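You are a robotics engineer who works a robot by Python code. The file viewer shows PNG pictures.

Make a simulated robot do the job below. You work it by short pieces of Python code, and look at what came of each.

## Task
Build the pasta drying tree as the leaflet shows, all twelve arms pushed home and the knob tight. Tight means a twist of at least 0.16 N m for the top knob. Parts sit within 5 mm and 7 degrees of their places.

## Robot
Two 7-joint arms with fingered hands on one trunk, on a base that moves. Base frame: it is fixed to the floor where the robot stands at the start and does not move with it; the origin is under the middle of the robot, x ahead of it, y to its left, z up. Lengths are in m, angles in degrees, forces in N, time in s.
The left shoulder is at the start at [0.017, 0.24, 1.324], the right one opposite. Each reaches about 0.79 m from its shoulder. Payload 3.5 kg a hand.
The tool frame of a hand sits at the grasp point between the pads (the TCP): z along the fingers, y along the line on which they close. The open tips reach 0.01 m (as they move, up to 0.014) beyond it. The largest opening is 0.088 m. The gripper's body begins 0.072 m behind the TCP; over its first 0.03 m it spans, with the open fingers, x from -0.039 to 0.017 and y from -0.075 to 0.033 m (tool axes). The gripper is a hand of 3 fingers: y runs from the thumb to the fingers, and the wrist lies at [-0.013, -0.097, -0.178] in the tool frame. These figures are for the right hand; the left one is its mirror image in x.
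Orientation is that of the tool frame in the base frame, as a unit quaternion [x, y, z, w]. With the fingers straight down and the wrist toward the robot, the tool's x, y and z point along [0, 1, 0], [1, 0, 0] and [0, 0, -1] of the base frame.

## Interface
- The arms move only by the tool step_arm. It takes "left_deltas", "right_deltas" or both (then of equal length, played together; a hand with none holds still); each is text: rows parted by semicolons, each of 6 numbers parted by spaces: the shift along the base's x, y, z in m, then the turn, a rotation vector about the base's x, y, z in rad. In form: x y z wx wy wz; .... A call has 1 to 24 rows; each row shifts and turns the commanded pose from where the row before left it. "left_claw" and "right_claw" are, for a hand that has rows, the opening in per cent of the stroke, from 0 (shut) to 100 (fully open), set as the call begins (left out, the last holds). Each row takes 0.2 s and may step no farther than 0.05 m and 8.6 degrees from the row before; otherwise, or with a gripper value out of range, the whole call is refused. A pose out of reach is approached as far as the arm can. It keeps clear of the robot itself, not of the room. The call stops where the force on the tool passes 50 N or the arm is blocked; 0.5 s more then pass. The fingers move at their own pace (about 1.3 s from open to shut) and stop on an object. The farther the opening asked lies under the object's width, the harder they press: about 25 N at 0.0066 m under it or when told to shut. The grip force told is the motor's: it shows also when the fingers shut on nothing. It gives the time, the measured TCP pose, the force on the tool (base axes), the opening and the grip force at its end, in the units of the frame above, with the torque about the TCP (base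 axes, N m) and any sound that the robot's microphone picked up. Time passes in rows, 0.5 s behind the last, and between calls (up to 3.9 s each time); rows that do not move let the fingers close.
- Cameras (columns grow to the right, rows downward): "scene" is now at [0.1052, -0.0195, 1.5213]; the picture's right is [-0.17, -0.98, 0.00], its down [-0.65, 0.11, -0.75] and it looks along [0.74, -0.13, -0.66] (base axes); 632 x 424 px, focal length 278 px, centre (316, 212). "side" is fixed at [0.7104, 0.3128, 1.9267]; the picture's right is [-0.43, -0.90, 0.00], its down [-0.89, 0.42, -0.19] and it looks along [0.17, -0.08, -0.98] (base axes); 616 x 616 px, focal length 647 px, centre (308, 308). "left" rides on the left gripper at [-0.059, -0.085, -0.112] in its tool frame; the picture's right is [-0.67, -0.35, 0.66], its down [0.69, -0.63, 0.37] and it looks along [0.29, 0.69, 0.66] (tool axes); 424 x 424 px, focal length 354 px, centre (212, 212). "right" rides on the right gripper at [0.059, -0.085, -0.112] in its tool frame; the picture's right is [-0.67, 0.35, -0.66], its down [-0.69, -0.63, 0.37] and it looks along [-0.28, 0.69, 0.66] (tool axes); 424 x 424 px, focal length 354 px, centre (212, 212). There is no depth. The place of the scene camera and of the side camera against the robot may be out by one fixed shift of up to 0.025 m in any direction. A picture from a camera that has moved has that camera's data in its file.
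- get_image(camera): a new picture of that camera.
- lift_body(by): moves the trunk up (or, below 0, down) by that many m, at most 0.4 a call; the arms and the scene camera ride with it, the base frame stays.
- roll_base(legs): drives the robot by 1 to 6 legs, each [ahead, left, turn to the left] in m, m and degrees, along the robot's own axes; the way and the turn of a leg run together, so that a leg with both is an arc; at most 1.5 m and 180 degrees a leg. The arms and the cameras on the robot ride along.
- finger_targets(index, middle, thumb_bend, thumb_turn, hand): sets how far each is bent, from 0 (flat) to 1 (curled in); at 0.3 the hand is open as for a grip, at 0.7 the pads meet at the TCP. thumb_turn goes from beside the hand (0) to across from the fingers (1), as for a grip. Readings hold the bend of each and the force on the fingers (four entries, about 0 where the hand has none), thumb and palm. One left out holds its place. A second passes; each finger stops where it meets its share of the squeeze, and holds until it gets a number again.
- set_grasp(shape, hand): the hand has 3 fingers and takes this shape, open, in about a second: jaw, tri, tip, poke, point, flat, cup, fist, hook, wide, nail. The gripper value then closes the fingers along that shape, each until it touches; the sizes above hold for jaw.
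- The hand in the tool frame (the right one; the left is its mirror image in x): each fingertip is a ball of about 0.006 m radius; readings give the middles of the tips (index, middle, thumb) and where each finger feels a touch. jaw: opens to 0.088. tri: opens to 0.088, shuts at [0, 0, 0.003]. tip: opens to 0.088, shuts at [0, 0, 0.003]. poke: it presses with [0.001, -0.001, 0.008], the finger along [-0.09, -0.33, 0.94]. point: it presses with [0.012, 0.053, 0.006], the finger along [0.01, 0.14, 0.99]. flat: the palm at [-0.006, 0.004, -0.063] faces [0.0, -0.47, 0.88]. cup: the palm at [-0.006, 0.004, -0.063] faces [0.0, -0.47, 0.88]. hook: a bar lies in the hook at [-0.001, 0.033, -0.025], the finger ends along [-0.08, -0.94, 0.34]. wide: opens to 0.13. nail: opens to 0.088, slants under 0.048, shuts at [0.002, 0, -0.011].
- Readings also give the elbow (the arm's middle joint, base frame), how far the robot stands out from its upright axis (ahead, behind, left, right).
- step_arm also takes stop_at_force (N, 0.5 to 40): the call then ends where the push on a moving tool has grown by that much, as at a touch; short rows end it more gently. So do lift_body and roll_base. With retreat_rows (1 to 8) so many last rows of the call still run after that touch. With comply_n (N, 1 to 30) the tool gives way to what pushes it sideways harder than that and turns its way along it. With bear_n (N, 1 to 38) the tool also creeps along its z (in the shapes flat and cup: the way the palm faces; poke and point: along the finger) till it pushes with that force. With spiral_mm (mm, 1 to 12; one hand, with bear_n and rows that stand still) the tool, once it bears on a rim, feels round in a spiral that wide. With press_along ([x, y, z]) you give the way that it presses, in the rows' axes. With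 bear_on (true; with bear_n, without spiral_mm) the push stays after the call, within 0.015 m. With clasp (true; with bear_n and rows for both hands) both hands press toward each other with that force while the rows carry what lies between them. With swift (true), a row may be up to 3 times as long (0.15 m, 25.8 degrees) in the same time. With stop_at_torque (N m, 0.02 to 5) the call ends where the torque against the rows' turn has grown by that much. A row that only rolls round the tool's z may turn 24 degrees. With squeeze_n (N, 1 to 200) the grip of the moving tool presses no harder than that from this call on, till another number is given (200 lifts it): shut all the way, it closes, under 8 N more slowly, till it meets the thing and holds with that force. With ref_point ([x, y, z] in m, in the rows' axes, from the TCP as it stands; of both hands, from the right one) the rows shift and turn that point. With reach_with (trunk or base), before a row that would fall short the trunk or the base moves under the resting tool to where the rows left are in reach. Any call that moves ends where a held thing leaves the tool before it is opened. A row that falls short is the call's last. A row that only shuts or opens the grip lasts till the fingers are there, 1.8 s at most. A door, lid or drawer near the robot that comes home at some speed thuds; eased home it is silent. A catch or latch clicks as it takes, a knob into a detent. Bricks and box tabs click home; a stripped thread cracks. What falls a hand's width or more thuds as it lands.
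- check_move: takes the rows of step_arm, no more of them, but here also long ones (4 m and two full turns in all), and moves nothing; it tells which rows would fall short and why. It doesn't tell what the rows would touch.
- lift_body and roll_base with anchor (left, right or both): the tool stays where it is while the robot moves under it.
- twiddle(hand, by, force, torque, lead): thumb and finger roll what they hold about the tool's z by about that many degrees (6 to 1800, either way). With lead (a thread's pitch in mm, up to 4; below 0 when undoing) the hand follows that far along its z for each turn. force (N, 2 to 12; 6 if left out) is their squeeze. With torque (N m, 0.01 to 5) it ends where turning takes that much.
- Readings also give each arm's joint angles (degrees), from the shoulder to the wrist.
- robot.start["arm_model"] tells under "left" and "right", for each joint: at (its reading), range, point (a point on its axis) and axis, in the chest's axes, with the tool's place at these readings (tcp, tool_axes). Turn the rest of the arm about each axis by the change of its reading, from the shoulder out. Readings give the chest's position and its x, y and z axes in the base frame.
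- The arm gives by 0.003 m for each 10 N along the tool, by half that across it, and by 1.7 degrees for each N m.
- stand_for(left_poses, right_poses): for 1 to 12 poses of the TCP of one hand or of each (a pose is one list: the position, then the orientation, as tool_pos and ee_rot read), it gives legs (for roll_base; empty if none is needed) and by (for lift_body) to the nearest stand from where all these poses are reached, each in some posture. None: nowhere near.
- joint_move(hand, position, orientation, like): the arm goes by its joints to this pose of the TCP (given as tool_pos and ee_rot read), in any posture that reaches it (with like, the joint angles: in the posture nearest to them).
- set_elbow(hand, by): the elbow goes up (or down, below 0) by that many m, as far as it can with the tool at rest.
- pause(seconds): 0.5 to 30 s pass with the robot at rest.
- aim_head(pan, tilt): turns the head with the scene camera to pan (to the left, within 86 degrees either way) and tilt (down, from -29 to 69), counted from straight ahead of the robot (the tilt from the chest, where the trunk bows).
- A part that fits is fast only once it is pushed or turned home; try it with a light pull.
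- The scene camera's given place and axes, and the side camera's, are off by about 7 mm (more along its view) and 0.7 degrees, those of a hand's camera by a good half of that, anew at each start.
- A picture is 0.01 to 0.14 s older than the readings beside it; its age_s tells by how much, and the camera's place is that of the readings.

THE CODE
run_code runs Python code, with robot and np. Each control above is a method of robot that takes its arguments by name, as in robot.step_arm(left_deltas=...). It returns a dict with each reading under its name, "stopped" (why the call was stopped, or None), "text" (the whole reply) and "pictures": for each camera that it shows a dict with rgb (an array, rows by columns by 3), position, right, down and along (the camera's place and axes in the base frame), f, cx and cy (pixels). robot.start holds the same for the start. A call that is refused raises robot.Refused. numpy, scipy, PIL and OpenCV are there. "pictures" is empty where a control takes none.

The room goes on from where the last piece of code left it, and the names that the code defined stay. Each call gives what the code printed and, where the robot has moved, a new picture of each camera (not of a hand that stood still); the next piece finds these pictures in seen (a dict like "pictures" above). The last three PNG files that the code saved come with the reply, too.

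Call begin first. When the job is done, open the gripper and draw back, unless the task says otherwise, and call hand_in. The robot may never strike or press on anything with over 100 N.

Request:
begin()

```text
The code runs in /workdir/runs/start0.
clock: 0.0
left_tool_pos: [0.3718, 0.1614, 1.0795]
left_ee_rot: [0.707, 0.707, 0.0, 0.0]
left_wrist_force: [-0.8, 0.2, -0.1]
left_wrist_torque: [-0.01, 0.0, -0.02]
left_opening: 0.0878
left_grasp_force: 0.1
left_shape: jaw
left_bend: [0.3, 0.3, 0.3, 0.97]
left_finger forces: [0.1, 0.0, 0.1, 0.1, 0.1, 0.1]
left_fingertips: [[-0.0048, 0.0491, 0.0029], [0.0093, 0.0499, 0.0024], [0.0001, -0.0492, 0.0013]]
left_joint angles: [10.6, -10.0, -7.9, 136.0, 39.2, -140.2, 54.3]
left_elbow: [0.091, 0.1803, 1.0358]
right_tool_pos: [0.4202, -0.2034, 1.0761]
right_ee_rot: [0.707, 0.707, 0.0, -0.001]
right_wrist_force: [-0.6, 0.6, 0.6]
right_wrist_torque: [0.02, -0.01, -0.02]
right_opening: 0.0876
right_grasp_force: 0.1
right_shape: jaw
right_bend: [0.3, 0.3, 0.3, 0.97]
right_finger forces: [0.1, 0.0, 0.0, 0.1, 0.0, 0.1]
right_fingertips: [[0.0048, 0.0492, 0.0023], [-0.0092, 0.0506, 0.0035], [-0.0003, -0.0503, 0.0003]]
right_joint angles: [17.5, 3.4, -1.5, 127.4, 50.9, -135.6, 57.9]
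right_elbow: [0.1309, -0.2514, 1.0442]
trunk travel left (down, up): [-0.397, 0.057]
robot x, y, heading: [0.0008, 0.0035, 0.1]
stands out: [0.485, 0.254, 0.304, 0.303]
chest position: [-0.0249, -0.0008, 1.3238]
chest axes: [[0.9999, 0.0, -0.0111], [0.0, 1.0, 0.0003], [0.0111, -0.0003, 0.9999]]
head pan, tilt: [-10.0, 40.4]
at 0 s; pictures: scene, right, left, side
```

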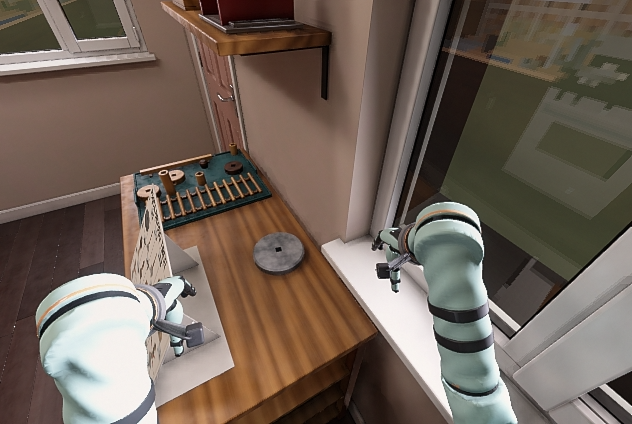

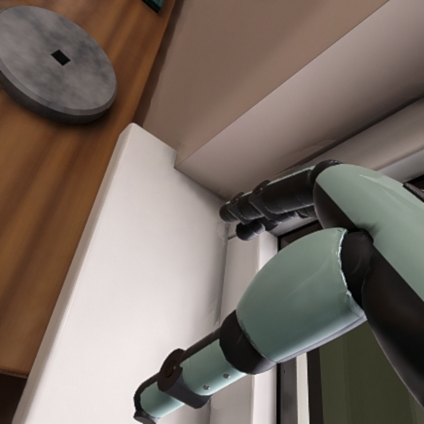

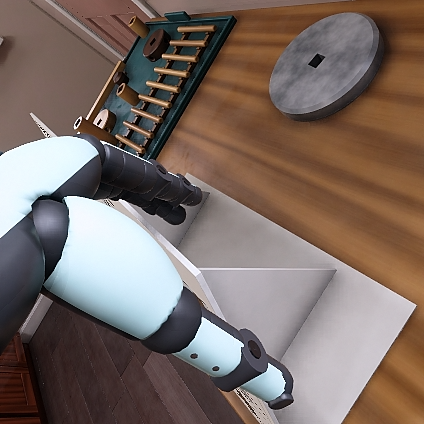

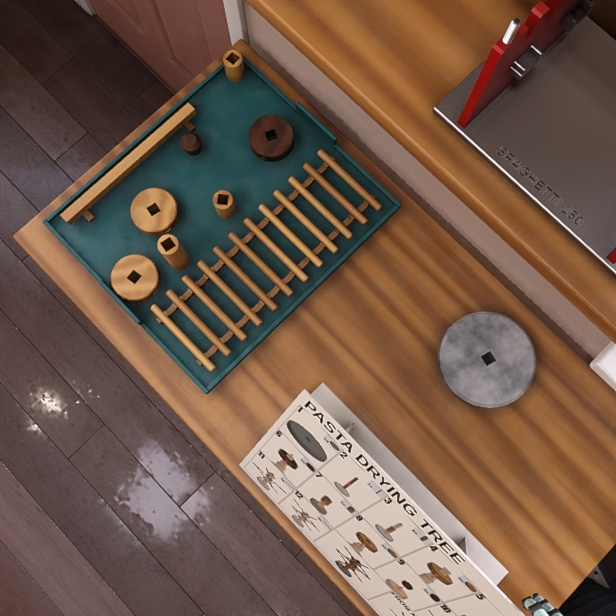

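```python
import json, os
from PIL import Image
s=robot.start
for k,v in s.items():
    if k not in('pictures','text'): print(k, v)
for k,v in s['pictures'].items():
    print(k,{a:b for a,b in v.items() if a!='rgb'})
print([m for m in dir(robot) if not m.startswith('_')])
im=Image.fromarray(s['pictures']['side']['rgb'])
im.crop((230,370,530,616)).resize((1200,984),Image.LANCZOS).save('a.png')
im.crop((30,30,420,400)).resize((1170,1110),Image.LANCZOS).save('b.png')
print(os.getcwd())
```

```text
stopped None
clock 0.0
left_tool_pos [0.3718, 0.1614, 1.0795]
left_ee_rot [0.707, 0.707, 0.0, 0.0]
left_wrist_force [-0.8, 0.2, -0.1]
left_wrist_torque [-0.01, 0.0, -0.02]
left_opening 0.0878
left_grasp_force 0.1
left_shape jaw
left_bend [0.3, 0.3, 0.3, 0.97]
left_finger forces [0.1, 0.0, 0.1, 0.1, 0.1, 0.1]
left_fingertips [[-0.0048, 0.0491, 0.0029], [0.0093, 0.0499, 0.0024], [0.0001, -0.0492, 0.0013]]
left_joint angles [10.6, -10.0, -7.9, 136.0, 39.2, -140.2, 54.3]
left_elbow [0.091, 0.1803, 1.0358]
right_tool_pos [0.4202, -0.2034, 1.0761]
right_ee_rot [0.707, 0.707, 0.0, -0.001]
right_wrist_force [-0.6, 0.6, 0.6]
right_wrist_torque [0.02, -0.01, -0.02]
right_opening 0.0876
right_grasp_force 0.1
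right_shape jaw
right_bend [0.3, 0.3, 0.3, 0.97]
right_finger forces [0.1, 0.0, 0.0, 0.1, 0.0, 0.1]
right_fingertips [[0.0048, 0.0492, 0.0023], [-0.0092, 0.0506, 0.0035], [-0.0003, -0.0503, 0.0003]]
right_joint angles [17.5, 3.4, -1.5, 127.4, 50.9, -135.6, 57.9]
right_elbow [0.1309, -0.2514, 1.0442]
trunk travel left (down, up) [-0.397, 0.057]
robot x, y, heading [0.0008, 0.0035, 0.1]
stands out [0.485, 0.254, 0.304, 0.303]
chest position [-0.0249, -0.0008, 1.3238]
chest axes [[0.9999, 0.0, -0.0111], [0.0, 1.0, 0.0003], [0.0111, -0.0003, 0.9999]]
head pan, tilt [-10.0, 40.4]
arm_model {'left': {'at': [10.61, -9.96, -7.9, 136.01, 39.18, -140.23, 54.34], 'range': [[-66.0, 170.0], [-23.0, 147.0], [-147.0, 147.0], [2.0, 144.0], [-164.0, 164.0], [-164.0, 164.0], [-172.0, 172.0]], 'point': [[0.0384, 0.1734, 0.0011], [0.042, 0.2407, 0.0014], [0.0569, 0.2246, -0.0862], [0.1195, 0.1817, -0.285], [0.193, 0.1739, -0.2239], [0.2998, 0.1733, -0.0615], [0.3334, 0.1733, -0.105]], 'axis': [[0.0004, -0.9554, -0.2953], [0.9827, -0.0544, 0.1771], [-0.165, 0.1776, 0.9702], [-0.2184, -0.9658, 0.1397], [-0.5494, 0.0033, -0.8356], [-0.8626, -0.5048, -0.0335], [-0.6107, 0.0001, 0.7919]], 'slides': [False, False, False, False, False, False, False], 'tcp': [0.3987, 0.1606, -0.2382], 'tool_axes': [[0.0, 1.0, -0.0002], [0.9999, 0.0, 0.0111], [0.0111, -0.0002, -0.9999]]}, 'right': {'at': [17.46, 3.38, -1.51, 127.37, 50.91, -135.59, 57.92], 'range': [[-66.0, 170.0], [-23.0, 147.0], [-147.0, 147.0], [2.0, 144.0], [-164.0, 164.0], [-164.0, 164.0], [-172.0, 172.0]], 'point': [[0.0384, -0.1726, 0.0012], [0.0443, -0.2398, 0.0021], [0.0708, -0.2439, -0.0842], [0.1599, -0.2503, -0.2772], [0.2362, -0.2385, -0.2203], [0.3487, -0.2153, -0.0635], [0.3823, -0.2153, -0.107]], 'axis': [[-0.0004, -0.9553, 0.2958],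 [-0.9536, -0.0887, -0.2877], [0.2925, -0.0461, -0.9552], [0.0965, -0.9923, 0.0774], [0.5785, 0.1192, 0.8069], [0.8864, -0.4599, 0.0523], [0.6108, -0.0002, -0.7918]], 'slides': [False, False, False, False, False, False, False], 'tcp': [0.4476, -0.2026, -0.2402], 'tool_axes': [[0.0001, 1.0, -0.0003], [0.9999, -0.0001, 0.0113], [0.0113, -0.0003, -0.9999]]}}
scene {'position': array([ 0.1052, -0.0195,  1.5213]), 'right': array([-0.1735, -0.9848,  0.0017]), 'down': array([-0.6463,  0.1126, -0.7547]), 'along': array([ 0.7431, -0.132 , -0.656 ]), 'f': 277.9, 'cx': 316.0, 'cy': 212.0, 'age_s': 0.031}
right {'position': array([ 0.3352, -0.1447,  1.1883]), 'right': array([ 0.3485, -0.6706,  0.6548]), 'down': array([-0.6309, -0.6846, -0.3651]), 'along': array([ 0.6931, -0.2859, -0.6617]), 'f': 354.0, 'cx': 212.0, 'cy': 212.0, 'age_s': 0.054}
left {'position': array([0.2853, 0.1025, 1.1899]), 'right': array([-0.35  , -0.6699, -0.6549]), 'down': array([-0.6292,  0.6859, -0.3653]), 'along': array([ 0.6939,  0.2842, -0.6616]), 'f': 354.0, 'cx': 212.0, 'cy': 212.0, 'age_s': 0.03}
side {'position': array([0.7104, 0.3128, 1.9267]), 'right': array([-0.4302, -0.9027,  0.    ]), 'down': array([-0.8863,  0.4224, -0.1899]), 'along': array([ 0.1715, -0.0817, -0.9818]), 'f': 646.7, 'cx': 308.0, 'cy': 308.0, 'age_s': 0.103}
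['Refused', 'start']
/workdir/runs/start0
at 0 s; pictures: a.png, b.png
```

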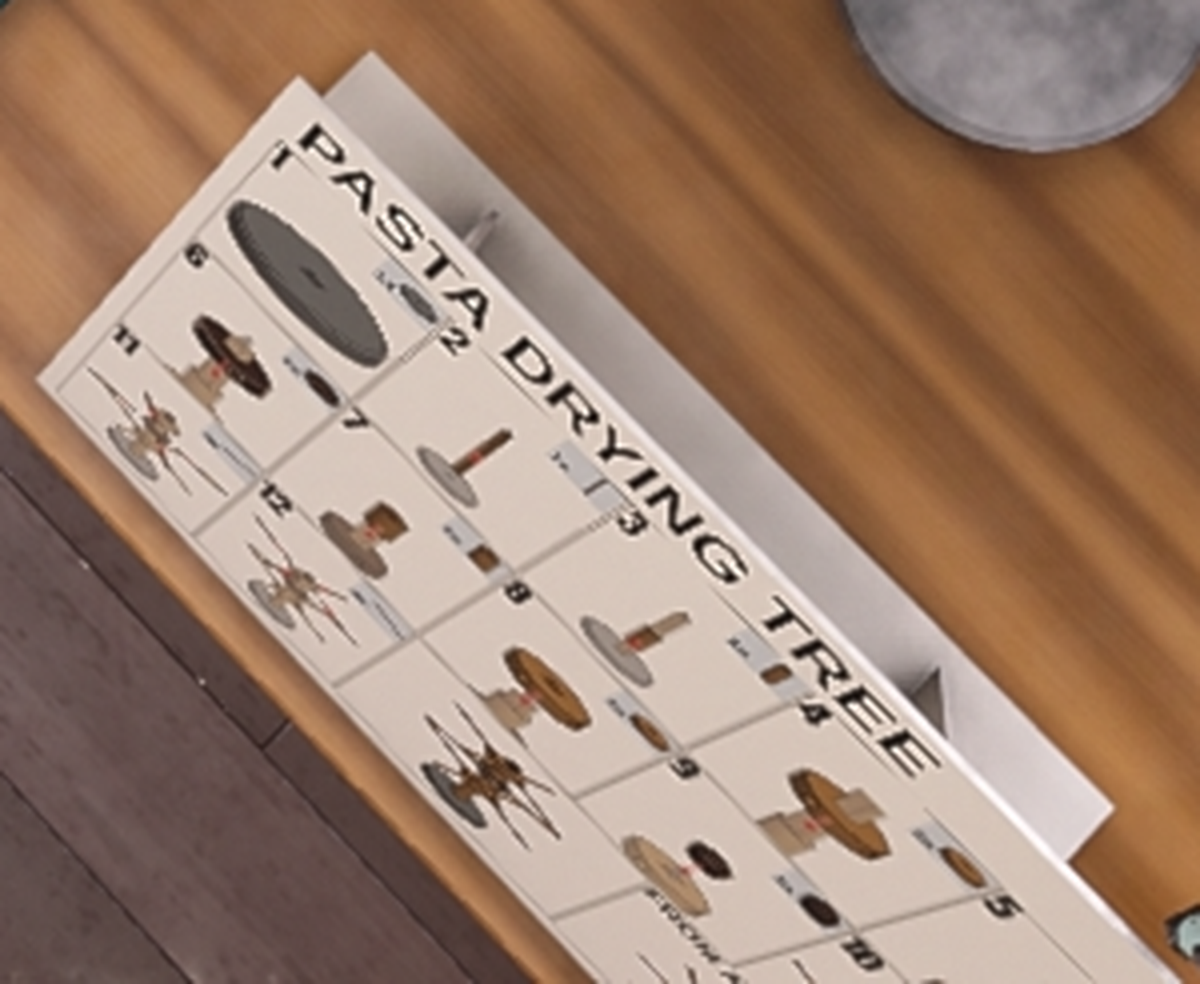

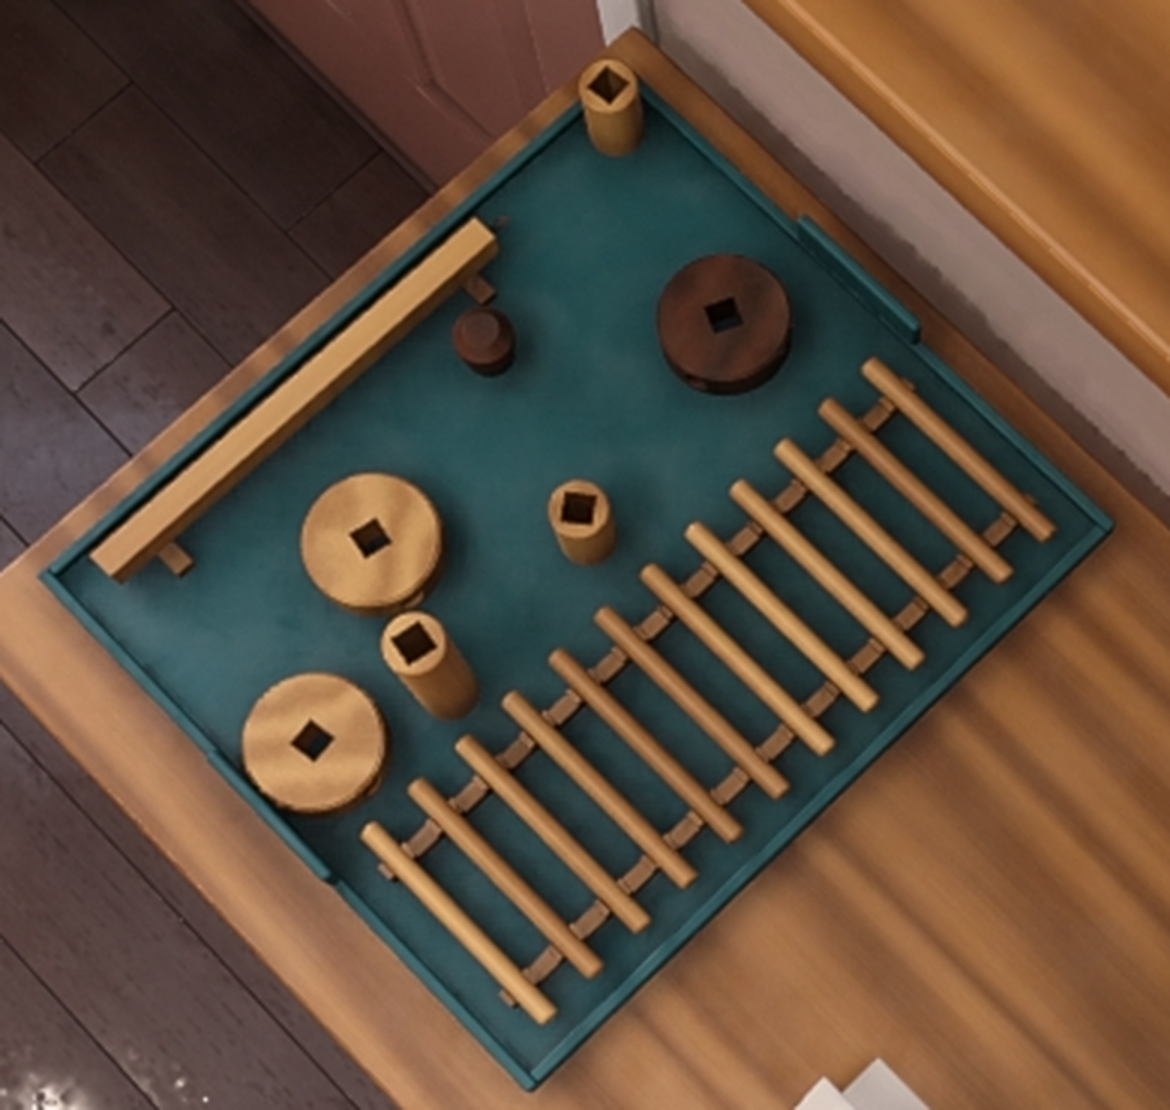

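```python
helper = r'''
import numpy as np, cv2, json, pickle
from PIL import Image, ImageDraw
from scipy.spatial.transform import Rotation as Rot
np.set_printoptions(precision=4, suppress=True, linewidth=160)
def ray(c,u,v):
    d=c['along']+c['right']*(u-c['cx'])/c['f']+c['down']*(v-c['cy'])/c['f']
    return np.array(c['position']), d/np.linalg.norm(d)
def onz(c,u,v,z):
    p,d=ray(c,u,v); return p+d*(z-p[2])/d[2]
def proj(c,P):
    q=np.asarray(P,float)-c['position']
    z=q@c['along']
    return np.stack([c['cx']+c['f']*(q@c['right'])/z, c['cy']+c['f']*(q@c['down'])/z],-1)
def tri(obs):
    A=np.zeros((3,3));b=np.zeros(3)
    for c,u,v in obs:
        p,d=ray(c,u,v);M=np.eye(3)-np.outer(d,d);A+=M;b+=M@p
    X=np.linalg.solve(A,b)
    return X,[np.round(proj(c,X)-[u,v],1) for c,u,v in obs]
def crop(c,box,s,name,grid=0):
    rgb=c['rgb'] if isinstance(c,dict) else c
    im=Image.fromarray(rgb).crop(box); im=im.resize((int(im.width*s),int(im.height*s)),Image.LANCZOS)
    if grid:
        d=ImageDraw.Draw(im)
        for x in range((box[0]//grid+1)*grid,box[2],grid):
            X=(x-box[0])*s; d.line([(X,0),(X,8)],fill=(255,255,0)); d.text((X+2,8),str(x),fill=(255,255,0))
            for y in range((box[1]//grid+1)*grid,box[3],grid):
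                Y=(y-box[1])*s; d.line([(X-2,Y),(X+2,Y)],fill=(0,255,255)); d.line([(X,Y-2),(X,Y+2)],fill=(0,255,255))
        for y in range((box[1]//grid+1)*grid,box[3],grid):
            Y=(y-box[1])*s; d.line([(0,Y),(8,Y)],fill=(255,255,0)); d.text((10,Y-4),str(y),fill=(255,255,0))
    if name: im.save(name)
    return im
def pic(cam):
    return robot.get_image(camera=cam)['pictures'][cam]
def mosaic(ims,name,cols=2):
    ims=[Image.fromarray(i['rgb']) if isinstance(i,dict) else (Image.fromarray(i) if isinstance(i,np.ndarray) else i) for i in ims]
    w=max(i.width for i in ims);h=max(i.height for i in ims)
    rows=(len(ims)+cols-1)//cols
    M=Image.new('RGB',(w*cols,h*rows))
    for k,i in enumerate(ims): M.paste(i,((k%cols)*w,(k//cols)*h))
    M.save(name)
'''
open('helper.py','w').write(helper)
exec(helper)
S0=robot.start['pictures']
L=[]
for pan,tilt in [(80,45),(35,45),(35,10),(0,69)]:
    r=robot.aim_head(pan=pan,tilt=tilt); L.append(pic('scene'))
print(r['text']); print(r.keys())
mosaic(L,'a.png')
for nm,a,b in [('base',(279,248),(488,358)),('tray corner',(271,195),(400,205)),('sleeve',(233,145),(233,58))]:
    print(nm,tri([(S0['scene'],*a),(S0['side'],*b)]))
```

```text
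clock: 6.7
left_tool_pos: [0.3712, 0.1603, 1.0787]
left_ee_rot: [0.707, 0.707, 0.0, 0.0]
left_wrist_force: [0.5, -0.2, -0.4]
left_wrist_torque: [0.0, -0.01, 0.03]
left_opening: 0.0878
left_grasp_force: 0.1
left_shape: jaw
left_bend: [0.3, 0.3, 0.3, 0.97]
left_finger forces: [0.0, 0.1, 0.1, 0.0, 0.1, 0.0]
left_fingertips: [[-0.0048, 0.0491, 0.0029], [0.0093, 0.0499, 0.0024], [0.0001, -0.0492, 0.0013]]
left_joint angles: [10.7, -10.1, -7.9, 136.0, 39.2, -140.4, 54.3]
left_elbow: [0.0884, 0.1807, 1.037]
right_tool_pos: [0.4204, -0.2037, 1.0761]
right_ee_rot: [0.707, 0.707, 0.0, -0.001]
right_wrist_force: [-0.9, 0.9, -0.1]
right_wrist_torque: [0.01, 0.0, 0.01]
right_opening: 0.0877
right_grasp_force: 0.0
right_shape: jaw
right_bend: [0.3, 0.3, 0.3, 0.97]
right_finger forces: [0.0, 0.1, 0.0, 0.0, 0.0, 0.0]
right_fingertips: [[0.0048, 0.0492, 0.0023], [-0.0092, 0.0506, 0.0035], [-0.0003, -0.0503, 0.0003]]
right_joint angles: [17.5, 3.4, -1.4, 127.3, 51.0, -135.7, 57.9]
right_elbow: [0.1296, -0.2527, 1.0445]
trunk travel left (down, up): [-0.397, 0.057]
robot x, y, heading: [0.0008, 0.0035, 0.1]
stands out: [0.485, 0.254, 0.304, 0.303]
chest position: [-0.0248, -0.0007, 1.3238]
chest axes: [[0.9999, 0.0, -0.0112], [0.0, 1.0, 0.0003], [0.0112, -0.0003, 0.9999]]
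head pan, tilt: [0.0, 68.8]
dict_keys(['stopped', 'text', 'clock', 'left_tool_pos', 'left_ee_rot', 'left_wrist_force', 'left_wrist_torque', 'left_opening', 'left_grasp_force', 'left_shape', 'left_bend', 'left_finger forces', 'left_fingertips', 'left_joint angles', 'left_elbow', 'right_tool_pos', 'right_ee_rot', 'right_wrist_force', 'right_wrist_torque', 'right_opening', 'right_grasp_force', 'right_shape', 'right_bend', 'right_finger forces', 'right_fingertips', 'right_joint angles', 'right_elbow', 'trunk travel left (down, up)', 'robot x, y, heading', 'stands out', 'chest position', 'chest axes', 'head pan, tilt', 'pictures'])
base (array([ 0.693 , -0.0066,  0.8711]), [array([-0.4,  0.2]), array([ 0.5, -0.6])])
tray corner (array([0.9934, 0.0016, 0.8538]), [array([ 0.3, -0.2]), array([-0.7,  0.6])])
sleeve (array([1.3458, 0.1556, 0.9026]), [array([ 0.2, -0.1]), array([-0.4,  0.4])])
at 7 s; pictures: scene, side, a.png
```

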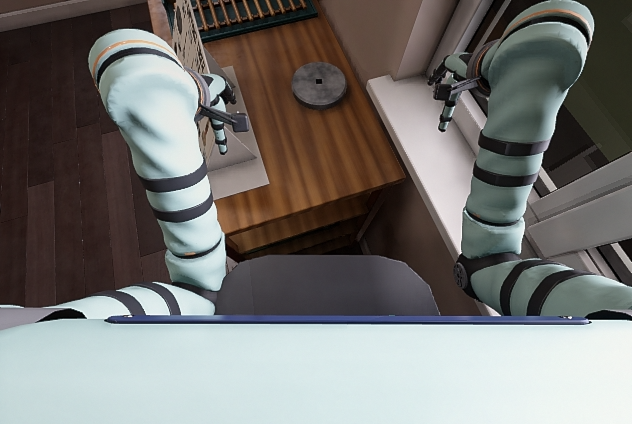

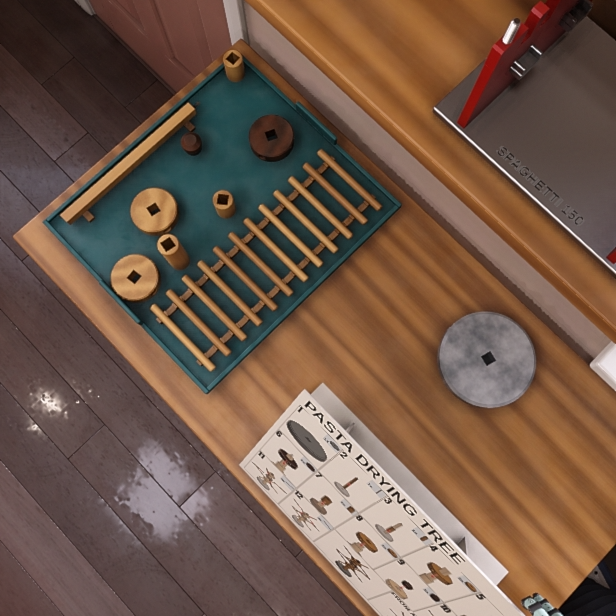

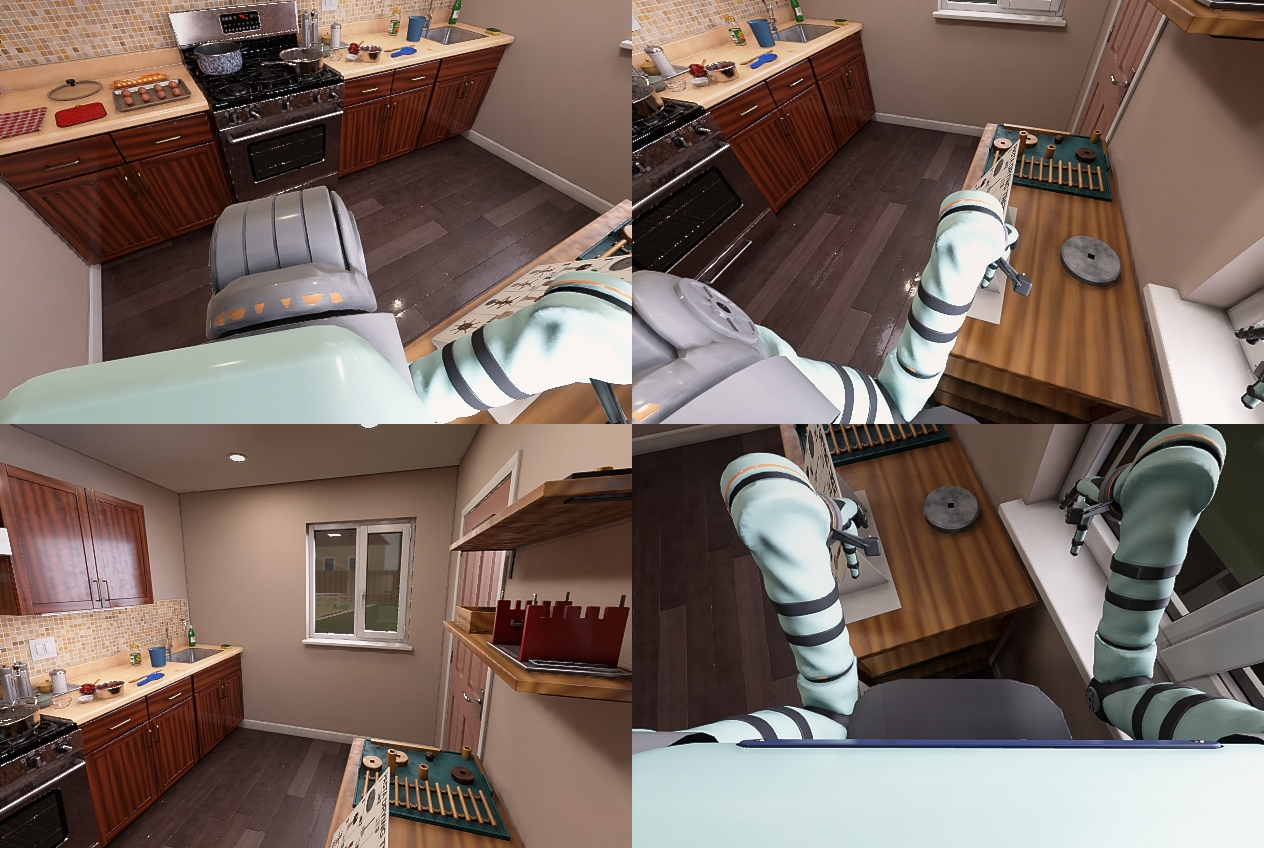

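```python
sc,sd=S0['scene'],S0['side']
ZT=0.852
for nm,p in [('far left',(120,177)),('near right',(377,333)),('near edge',(222,424)),('stand corner',(234,366)),('stand corner far',(197,246))]:
    print(nm,onz(sc,*p,ZT))
for nm,p in [('far left',(13,236)),('far right',(241,39)),('left edge',(368,616)),('near edge',(616,547)),('near edge2',(555,610)),('stand c',(508,572)),('stand far',(323,383)),('leaf bot',(239,465))]:
    print(nm,onz(sd,*p,ZT))
print('leaf top',tri([(sd,305,389),(L[1],1019-632,141)]))
print('shelf corner', tri([(L[2],506,686-424),(sc,218,43)]))
for nm,c,p in [('floor corner',L[0],(102,265)),('stove',L[0],(338,178)),('far corner',L[0],(466,132)),('wall',L[0],(102,360)),('wall far',L[0],(610,215)),('cab',L[0],(215,222))]:
    print(nm,onz(c,*p,0))
crop(sc,(100,120,400,424),3,'a.png',20)
crop(L[2],(320,0,632,424),2.5,'b.png',20)
```

```text
far left [1.2325 0.6334 0.852 ]
near right [ 0.3933 -0.2229  0.852 ]
near edge [0.2729 0.1364 0.852 ]
stand corner [0.3768 0.1181 0.852 ]
stand corner far [0.7649 0.2517 0.852 ]
far left [1.2322 0.6295 0.852 ]
far right [1.4065 0.1177 0.852 ]
left edge [0.4192 0.3486 0.852 ]
near edge [ 0.3417 -0.0504  0.852 ]
near edge2 [0.3021 0.0827 0.852 ]
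stand c [0.3824 0.1216 0.852 ]
stand far [0.7733 0.2554 0.852 ]
leaf bot [0.7127 0.4353 0.852 ]
leaf top (array([0.7618, 0.2932, 1.0938]), [array([-0.5,  0.4]), array([0.3, 0. ])])
shelf corner (array([0.6494, 0.0563, 1.423 ]), [array([ 7. , -3.9]), array([-4.5,  6.1])])
floor corner [-1.1966  1.3694  0.    ]
stove [0.524  1.9699 0.    ]
far corner [2.0436 2.4821 0.    ]
wall [-0.9878  0.7504  0.    ]
wall far [2.42   1.1531 0.    ]
cab [-0.4978  1.6277  0.    ]
at 7 s; pictures: a.png, b.png
```

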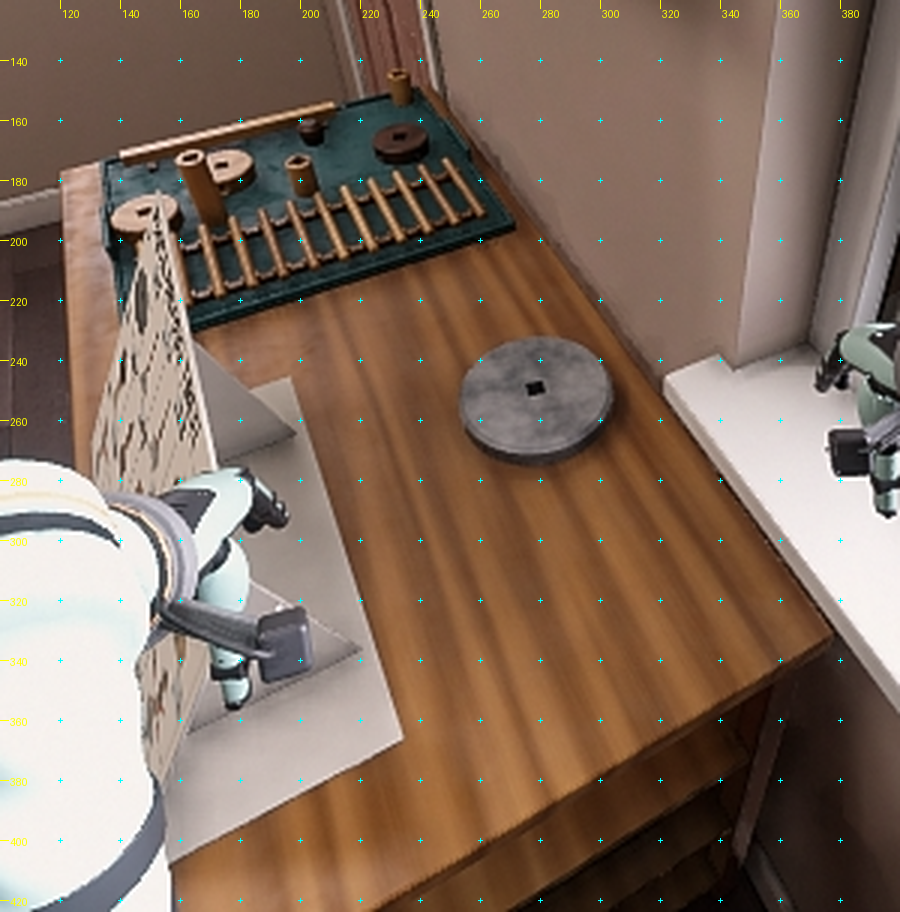

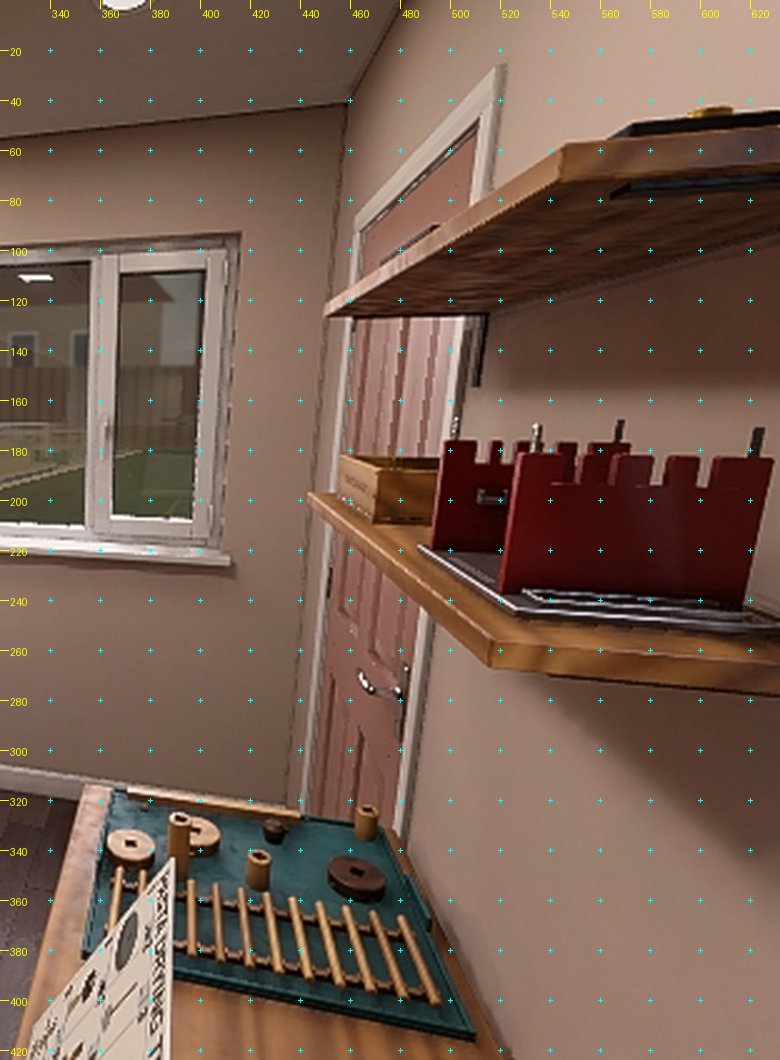

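```python
helper2 = r'''
TH=np.radians(18.6)
RW=np.array([[np.cos(TH),-np.sin(TH),0],[np.sin(TH),np.cos(TH),0],[0,0,1]])  # room->base
OW=np.array([0.393,-0.223,0.0])
def B(p): return RW@np.asarray(p,float)+OW
def W(p): return RW.T@(np.asarray(p,float)-OW)
def camW(c):
    d=dict(c); d['position']=W(c['position'])
    for k in('right','down','along'): d[k]=RW.T@np.asarray(c[k])
    return d
def picW(cam): return camW(pic(cam))
ST={}
def keep(r):
    ST.clear(); ST.update({k:v for k,v in r.items() if k not in('pictures',)})
    if r.get('stopped'): print('STOPPED:',r['stopped'])
    for k in r:
        if 'sound' in k or 'heard' in k: print('SOUND',k,r[k])
    return r
def pose(h):
    return W(ST[h+'_tool_pos']), RW.T@Rot.from_quat(ST[h+'_ee_rot']).as_matrix()
def force(h): return RW.T@np.array(ST[h+'_wrist_force'])
def torque(h): return RW.T@np.array(ST[h+'_wrist_torque'])
def basepose():
    x,y,t=ST['robot x, y, heading']; p=W([x,y,0]); return np.array([p[0],p[1],t-np.degrees(TH)])
def show(h=None):
    for hh in ([h] if h else ['left','right']):
        p,R=pose(hh)
        print(hh,'p',p,'y',R[:,1].round(3),'z',R[:,2].round(3),'F',force(hh).round(1),'T',torque(hh).round(2),'open',ST[hh+'_opening'],'grip',ST[hh+'_grasp_force'],'q',ST[hh+'_joint angles'])
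    if not h: print('base',basepose(),'trunk',ST['trunk travel left (down, up)'],'t',ST['clock'])
def rowtxt(rows):
    return '; '.join(' '.join('%.5f'%x for x in np.r_[RW@np.asarray(r[:3],float),RW@np.asarray(r[3:],float)]) for r in rows)
def mkrows(dp,rv,n=None,step=0.03,astep=7.0):
    dp=np.asarray(dp,float);rv=np.asarray(rv,float)
    if n is None: n=max(1,int(np.ceil(np.linalg.norm(dp)/step)),int(np.ceil(np.degrees(np.linalg.norm(rv))/astep)))
    return [np.r_[dp/n,rv/n]]*n
def play(h,rows,claw=None,**kw):
    r=None
    if 'ref_point' in kw: kw['ref_point']=list(map(float,RW@np.asarray(kw['ref_point'],float)))
    if 'press_along' in kw: kw['press_along']=list(map(float,RW@np.asarray(kw['press_along'],float)))
    for i in range(0,len(rows),24):
        a={h+'_deltas':rowtxt(rows[i:i+24])}
        if claw is not None: a[h+'_claw']=claw
        r=keep(robot.step_arm(**a,**kw))
        if r['stopped']: break
    return r
def rel(h,dp,rv=(0,0,0),n=None,step=0.03,astep=7.0,claw=None,**kw):
    return play(h,mkrows(dp,rv,n,step,astep),claw,**kw)
def delta(h,p=None,R=None):
    p0,R0=pose(h)
    dp=np.zeros(3) if p is None else np.asarray(p,float)-p0
    rv=np.zeros(3) if R is None else Rot.from_matrix(R@R0.T).as_rotvec()
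    return dp,rv
def goto(h,p=None,R=None,**kw):
    dp,rv=delta(h,p,R); return rel(h,dp,rv,**kw)
def frame(z,y):
    z=np.asarray(z,float);z=z/np.linalg.norm(z);y=np.asarray(y,float);y=y-z*(y@z);y/=np.linalg.norm(y)
    return np.stack([np.cross(y,z),y,z],1)
def dirv(a): return np.array([np.cos(np.radians(a)),np.sin(np.radians(a)),0])
def down(a): return frame([0,0,-1],dirv(a))
def rotv(ax,deg): 
    ax=np.asarray(ax,float); return Rot.from_rotvec(ax/np.linalg.norm(ax)*np.radians(deg)).as_matrix()
def quat(R): return list(map(float,Rot.from_matrix(RW@R).as_quat()))
def drive(u,v,hd=None,**kw):
    b=basepose(); d=np.array([u-b[0],v-b[1]]); t=np.radians(b[2])
    ahead=d[0]*np.cos(t)+d[1]*np.sin(t); left=-d[0]*np.sin(t)+d[1]*np.cos(t)
    legs=[]
    if np.linalg.norm(d)>0.003: legs.append([float(ahead),float(left),0.0])
    if hd is not None and abs(hd-b[2])>0.3: legs.append([0.0,0.0,float((hd-b[2]+180)%360-180)])
    if legs: return keep(robot.roll_base(legs=legs,**kw))
'''
open('helper2.py','w').write(helper2)
exec(helper2)
keep(r); show()
r=rel('left',[0,0,0.12]); print(r['text'])
r=rel('right',[0,0,0.12]); show()
```

```text
left p [0.1016 0.3702 1.0787] y [ 0.948 -0.319  0.   ] z [ 0.  0. -1.] F [ 0.4 -0.3 -0.4] T [-0.   -0.01  0.03] open 0.0878 grip 0.1 q [10.7, -10.1, -7.9, 136.0, 39.2, -140.4, 54.3]
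right p [0.0321 0.0096 1.0761] y [ 0.948 -0.319 -0.001] z [-0.001  0.002 -1.   ] F [-0.6  1.1 -0.1] T [ 0.01 -0.    0.01] open 0.0877 grip 0.0 q [17.5, 3.4, -1.4, 127.3, 51.0, -135.7, 57.9]
base [ -0.2995   0.3398 -18.5   ] trunk [-0.397, 0.057] t 6.7
clock: 9.2
left_tool_pos: [0.372, 0.1605, 1.1986]
left_ee_rot: [0.707, 0.707, 0.0, 0.0]
left_wrist_force: [0.6, -0.1, 0.1]
left_wrist_torque: [-0.01, 0.01, -0.03]
left_opening: 0.0877
left_grasp_force: 0.1
left_shape: jaw
left_bend: [0.3, 0.3, 0.3, 0.97]
left_finger forces: [0.0, 0.0, 0.0, 0.0, 0.0, 0.0]
left_fingertips: [[-0.0048, 0.0491, 0.0029], [0.0093, 0.0499, 0.0024], [0.0001, -0.0492, 0.0013]]
left_joint angles: [59.5, 58.5, -40.7, 139.9, 104.9, -131.4, 127.3]
left_elbow: [0.2486, 0.4456, 1.2894]
right_tool_pos: [0.4203, -0.2033, 1.0761]
right_ee_rot: [0.707, 0.707, 0.0, -0.001]
right_wrist_force: [0.2, 0.6, -0.8]
right_wrist_torque: [0.02, -0.03, -0.01]
right_opening: 0.0877
right_grasp_force: 0.0
right_shape: jaw
right_bend: [0.3, 0.3, 0.3, 0.97]
right_finger forces: [0.0, 0.0, 0.0, 0.1, 0.1, 0.1]
right_fingertips: [[0.0048, 0.0492, 0.0023], [-0.0092, 0.0506, 0.0035], [-0.0003, -0.0503, 0.0003]]
right_joint angles: [17.3, 3.5, -1.6, 127.3, 50.8, -135.3, 57.8]
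right_elbow: [0.1311, -0.2502, 1.0464]
left joints allow a turn about the tool's z of: [130.0, -30.0]
trunk travel left (down, up): [-0.397, 0.057]
robot x, y, heading: [0.0008, 0.0035, 0.1]
stands out: [0.485, 0.254, 0.516, 0.303]
chest position: [-0.0244, -0.0001, 1.3247]
chest axes: [[0.9999, 0.0, -0.0111], [0.0, 1.0, -0.0002], [0.0111, 0.0002, 0.9999]]
head pan, tilt: [0.0, 68.8]
STOPPED: stopped in row 1 (right hand): the arm was blocked (forearm on something outside); the commanded pose is now the measured one
left p [0.1038 0.3703 1.1985] y [ 0.948 -0.319  0.   ] z [-0.001 -0.003 -1.   ] F [ 0.3  0.1 -0.1] T [-0.01  0.01 -0.01] open 0.0877 grip 0.1 q [59.9, 58.6, -40.7, 139.7, 105.2, -131.4, 127.3]
right p [0.0325 0.0153 1.0746] y [ 0.948 -0.319 -0.004] z [-0.004  0.    -1.   ] F [-0.5  0.3  0. ] T [-0.04  0.01  0.01] open 0.0877 grip 0.1 q [19.9, 24.3, -14.0, 127.7, 62.6, -130.1, 77.6]
base [ -0.2995   0.3397 -18.5   ] trunk [-0.397, 0.057] t 10.5
at 10 s; hardest press of base, trunk or arm so far: 32 N; pictures: scene, right, left, side
```

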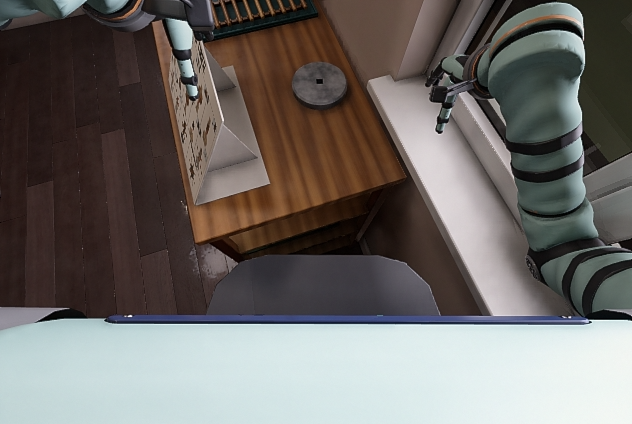

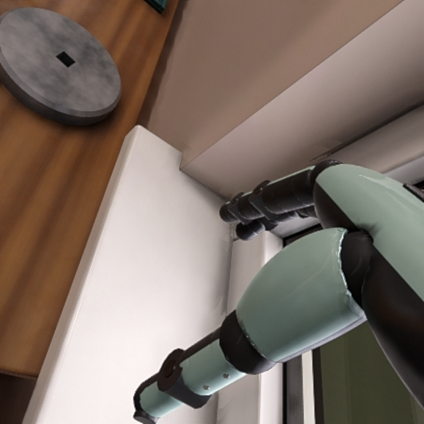

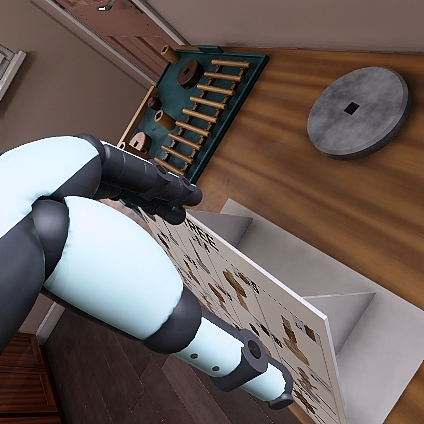

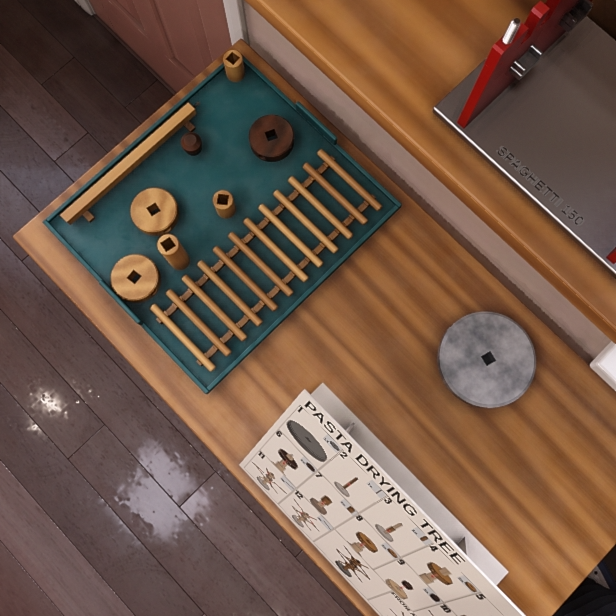

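```python
print(W(ST['right_elbow']), ST['stands out'])
r=drive(-0.42,0.50); show()
r=robot.aim_head(pan=-70,tilt=35); a=pic('scene')
r=robot.aim_head(pan=-35,tilt=30); b=pic('scene')
mosaic([a,b],'a.png')
```

```text
[-0.2758 -0.0404  1.0734] [0.483, 0.254, 0.518, 0.416]
STOPPED: stopped in leg 1: the robot was blocked (the scanner: something stands in the base's way); the commanded pose is now the measured one
left p [0.0827 0.4003 1.1982] y [ 0.948 -0.319  0.   ] z [ 0.  0. -1.] F [ 0.4  0.3 -0.4] T [-0.02  0.04 -0.01] open 0.0877 grip 0.1 q [59.8, 58.7, -40.6, 139.9, 105.2, -131.3, 127.3]
right p [0.0112 0.0454 1.0748] y [ 0.948 -0.319 -0.001] z [-0.001  0.002 -1.   ] F [ 0.3 -0.3  0.1] T [ 0.01 -0.    0.02] open 0.0877 grip 0.1 q [20.1, 24.2, -14.1, 127.7, 62.6, -130.3, 77.8]
base [ -0.3226   0.3641 -18.8   ] trunk [-0.397, 0.057] t 13.6
at 17 s; hardest press of base, trunk or arm so far: 32 N; pictures: scene, right, left, side, a.png
```

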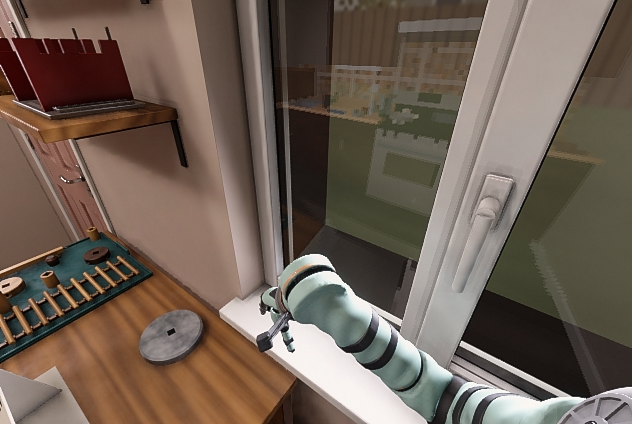

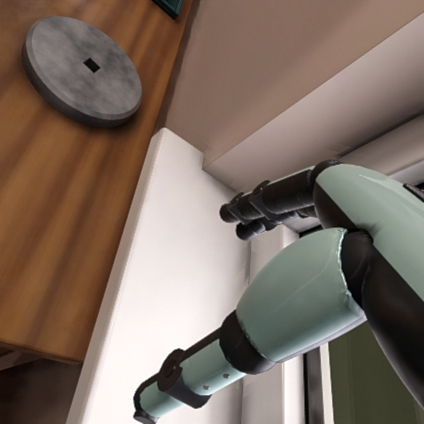

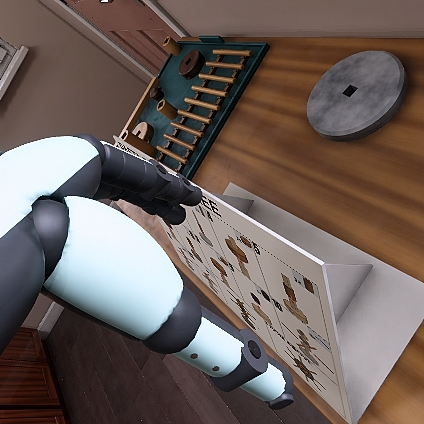

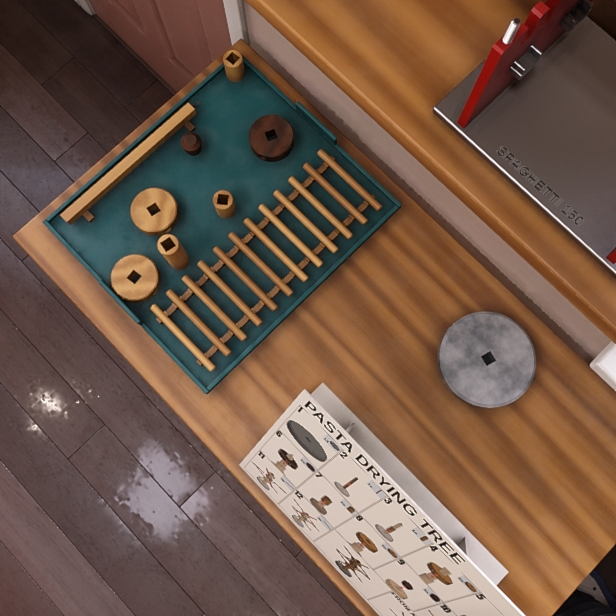

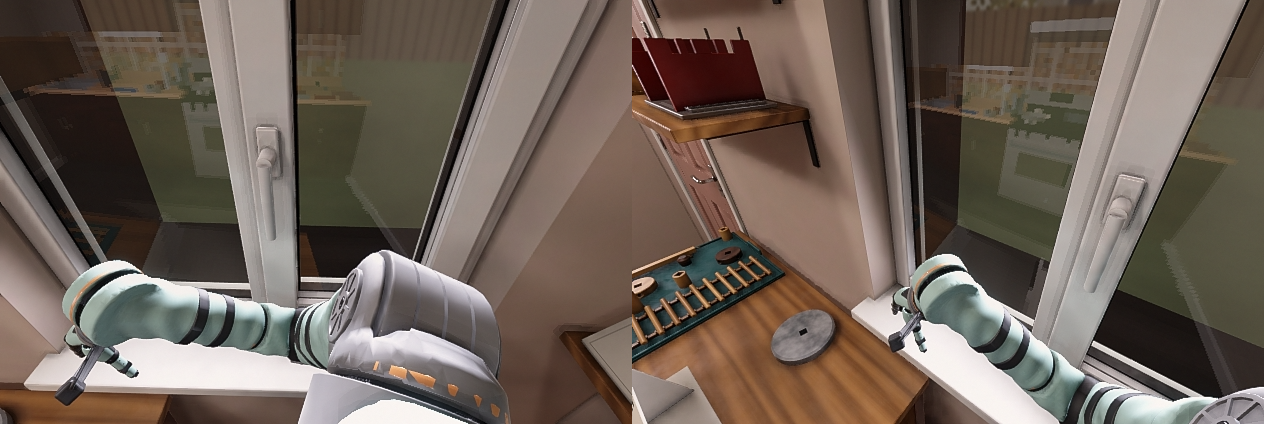

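```python
r=robot.aim_head(pan=-86,tilt=50); a=picW('scene')
r=robot.aim_head(pan=86,tilt=60); b=picW('scene')
r=robot.aim_head(pan=86,tilt=30); c=picW('scene')
r=robot.aim_head(pan=-86,tilt=69); d=picW('scene'); keep(r)
mosaic([a,b,c,d],'a.png')
```

```text
at 26 s; hardest press of base, trunk or arm so far: 32 N; pictures: scene, side, a.png
```

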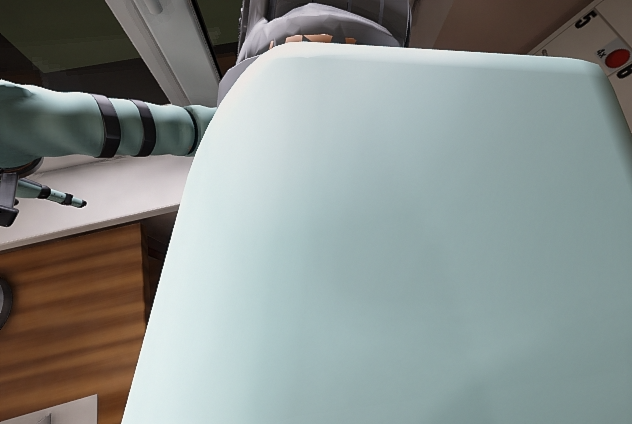

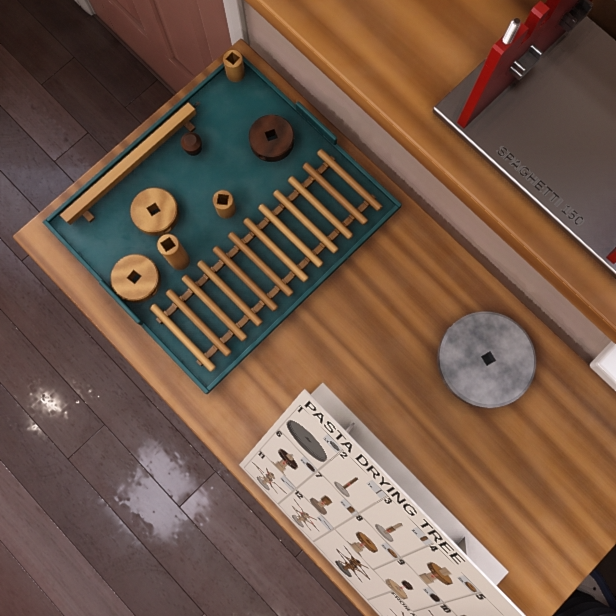

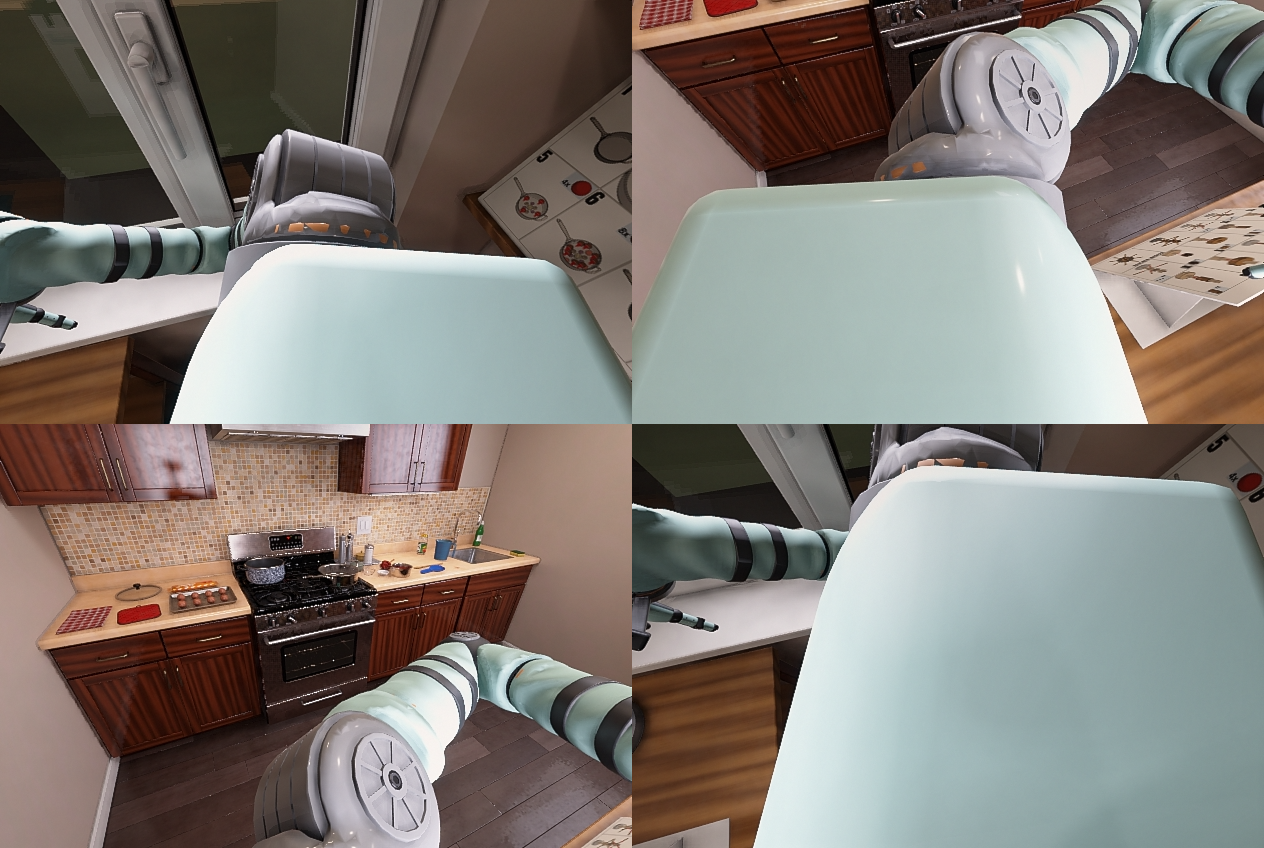

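```python
for z in (0.7,0.8,0.9): print(z,onz(a,463,195,z),onz(a,520,258,z))
r=drive(-0.315,0.53); show(); print(W(ST['right_elbow']))
r=robot.aim_head(pan=-86,tilt=35); a2=picW('scene')
r=robot.aim_head(pan=10,tilt=50); keep(r)
mosaic([a2],'a.png',1)
```

```text
0.7 [-1.1234 -0.323   0.7   ] [-1.1412 -0.0195  0.7   ]
0.8 [-1.0273 -0.2491  0.8   ] [-1.043   0.0168  0.8   ]
0.9 [-0.9312 -0.1751  0.9   ] [-0.9447  0.053   0.9   ]
STOPPED: stopped in leg 1: the robot was blocked (the scanner: something stands in the base's way); the commanded pose is now the measured one
left p [0.0806 0.4018 1.1997] y [ 0.948 -0.319  0.   ] z [ 0.  0. -1.] F [ 1.  -0.5 -0.7] T [-0.02  0.01  0.  ] open 0.0877 grip 0.1 q [59.8, 58.7, -40.6, 139.9, 105.2, -131.3, 127.3]
right p [0.0111 0.0475 1.0752] y [ 0.948 -0.319 -0.001] z [-0.001  0.002 -1.   ] F [-0.2 -0.  -0.5] T [ 0.01  0.01 -0.02] open 0.0877 grip 0.1 q [20.1, 24.2, -14.1, 127.7, 62.6, -130.3, 77.8]
base [ -0.3245   0.3675 -18.7   ] trunk [-0.397, 0.057] t 27.9
[-0.295  -0.0092  1.0701]
at 31 s; hardest press of base, trunk or arm so far: 32 N; pictures: scene, side, a.png
```

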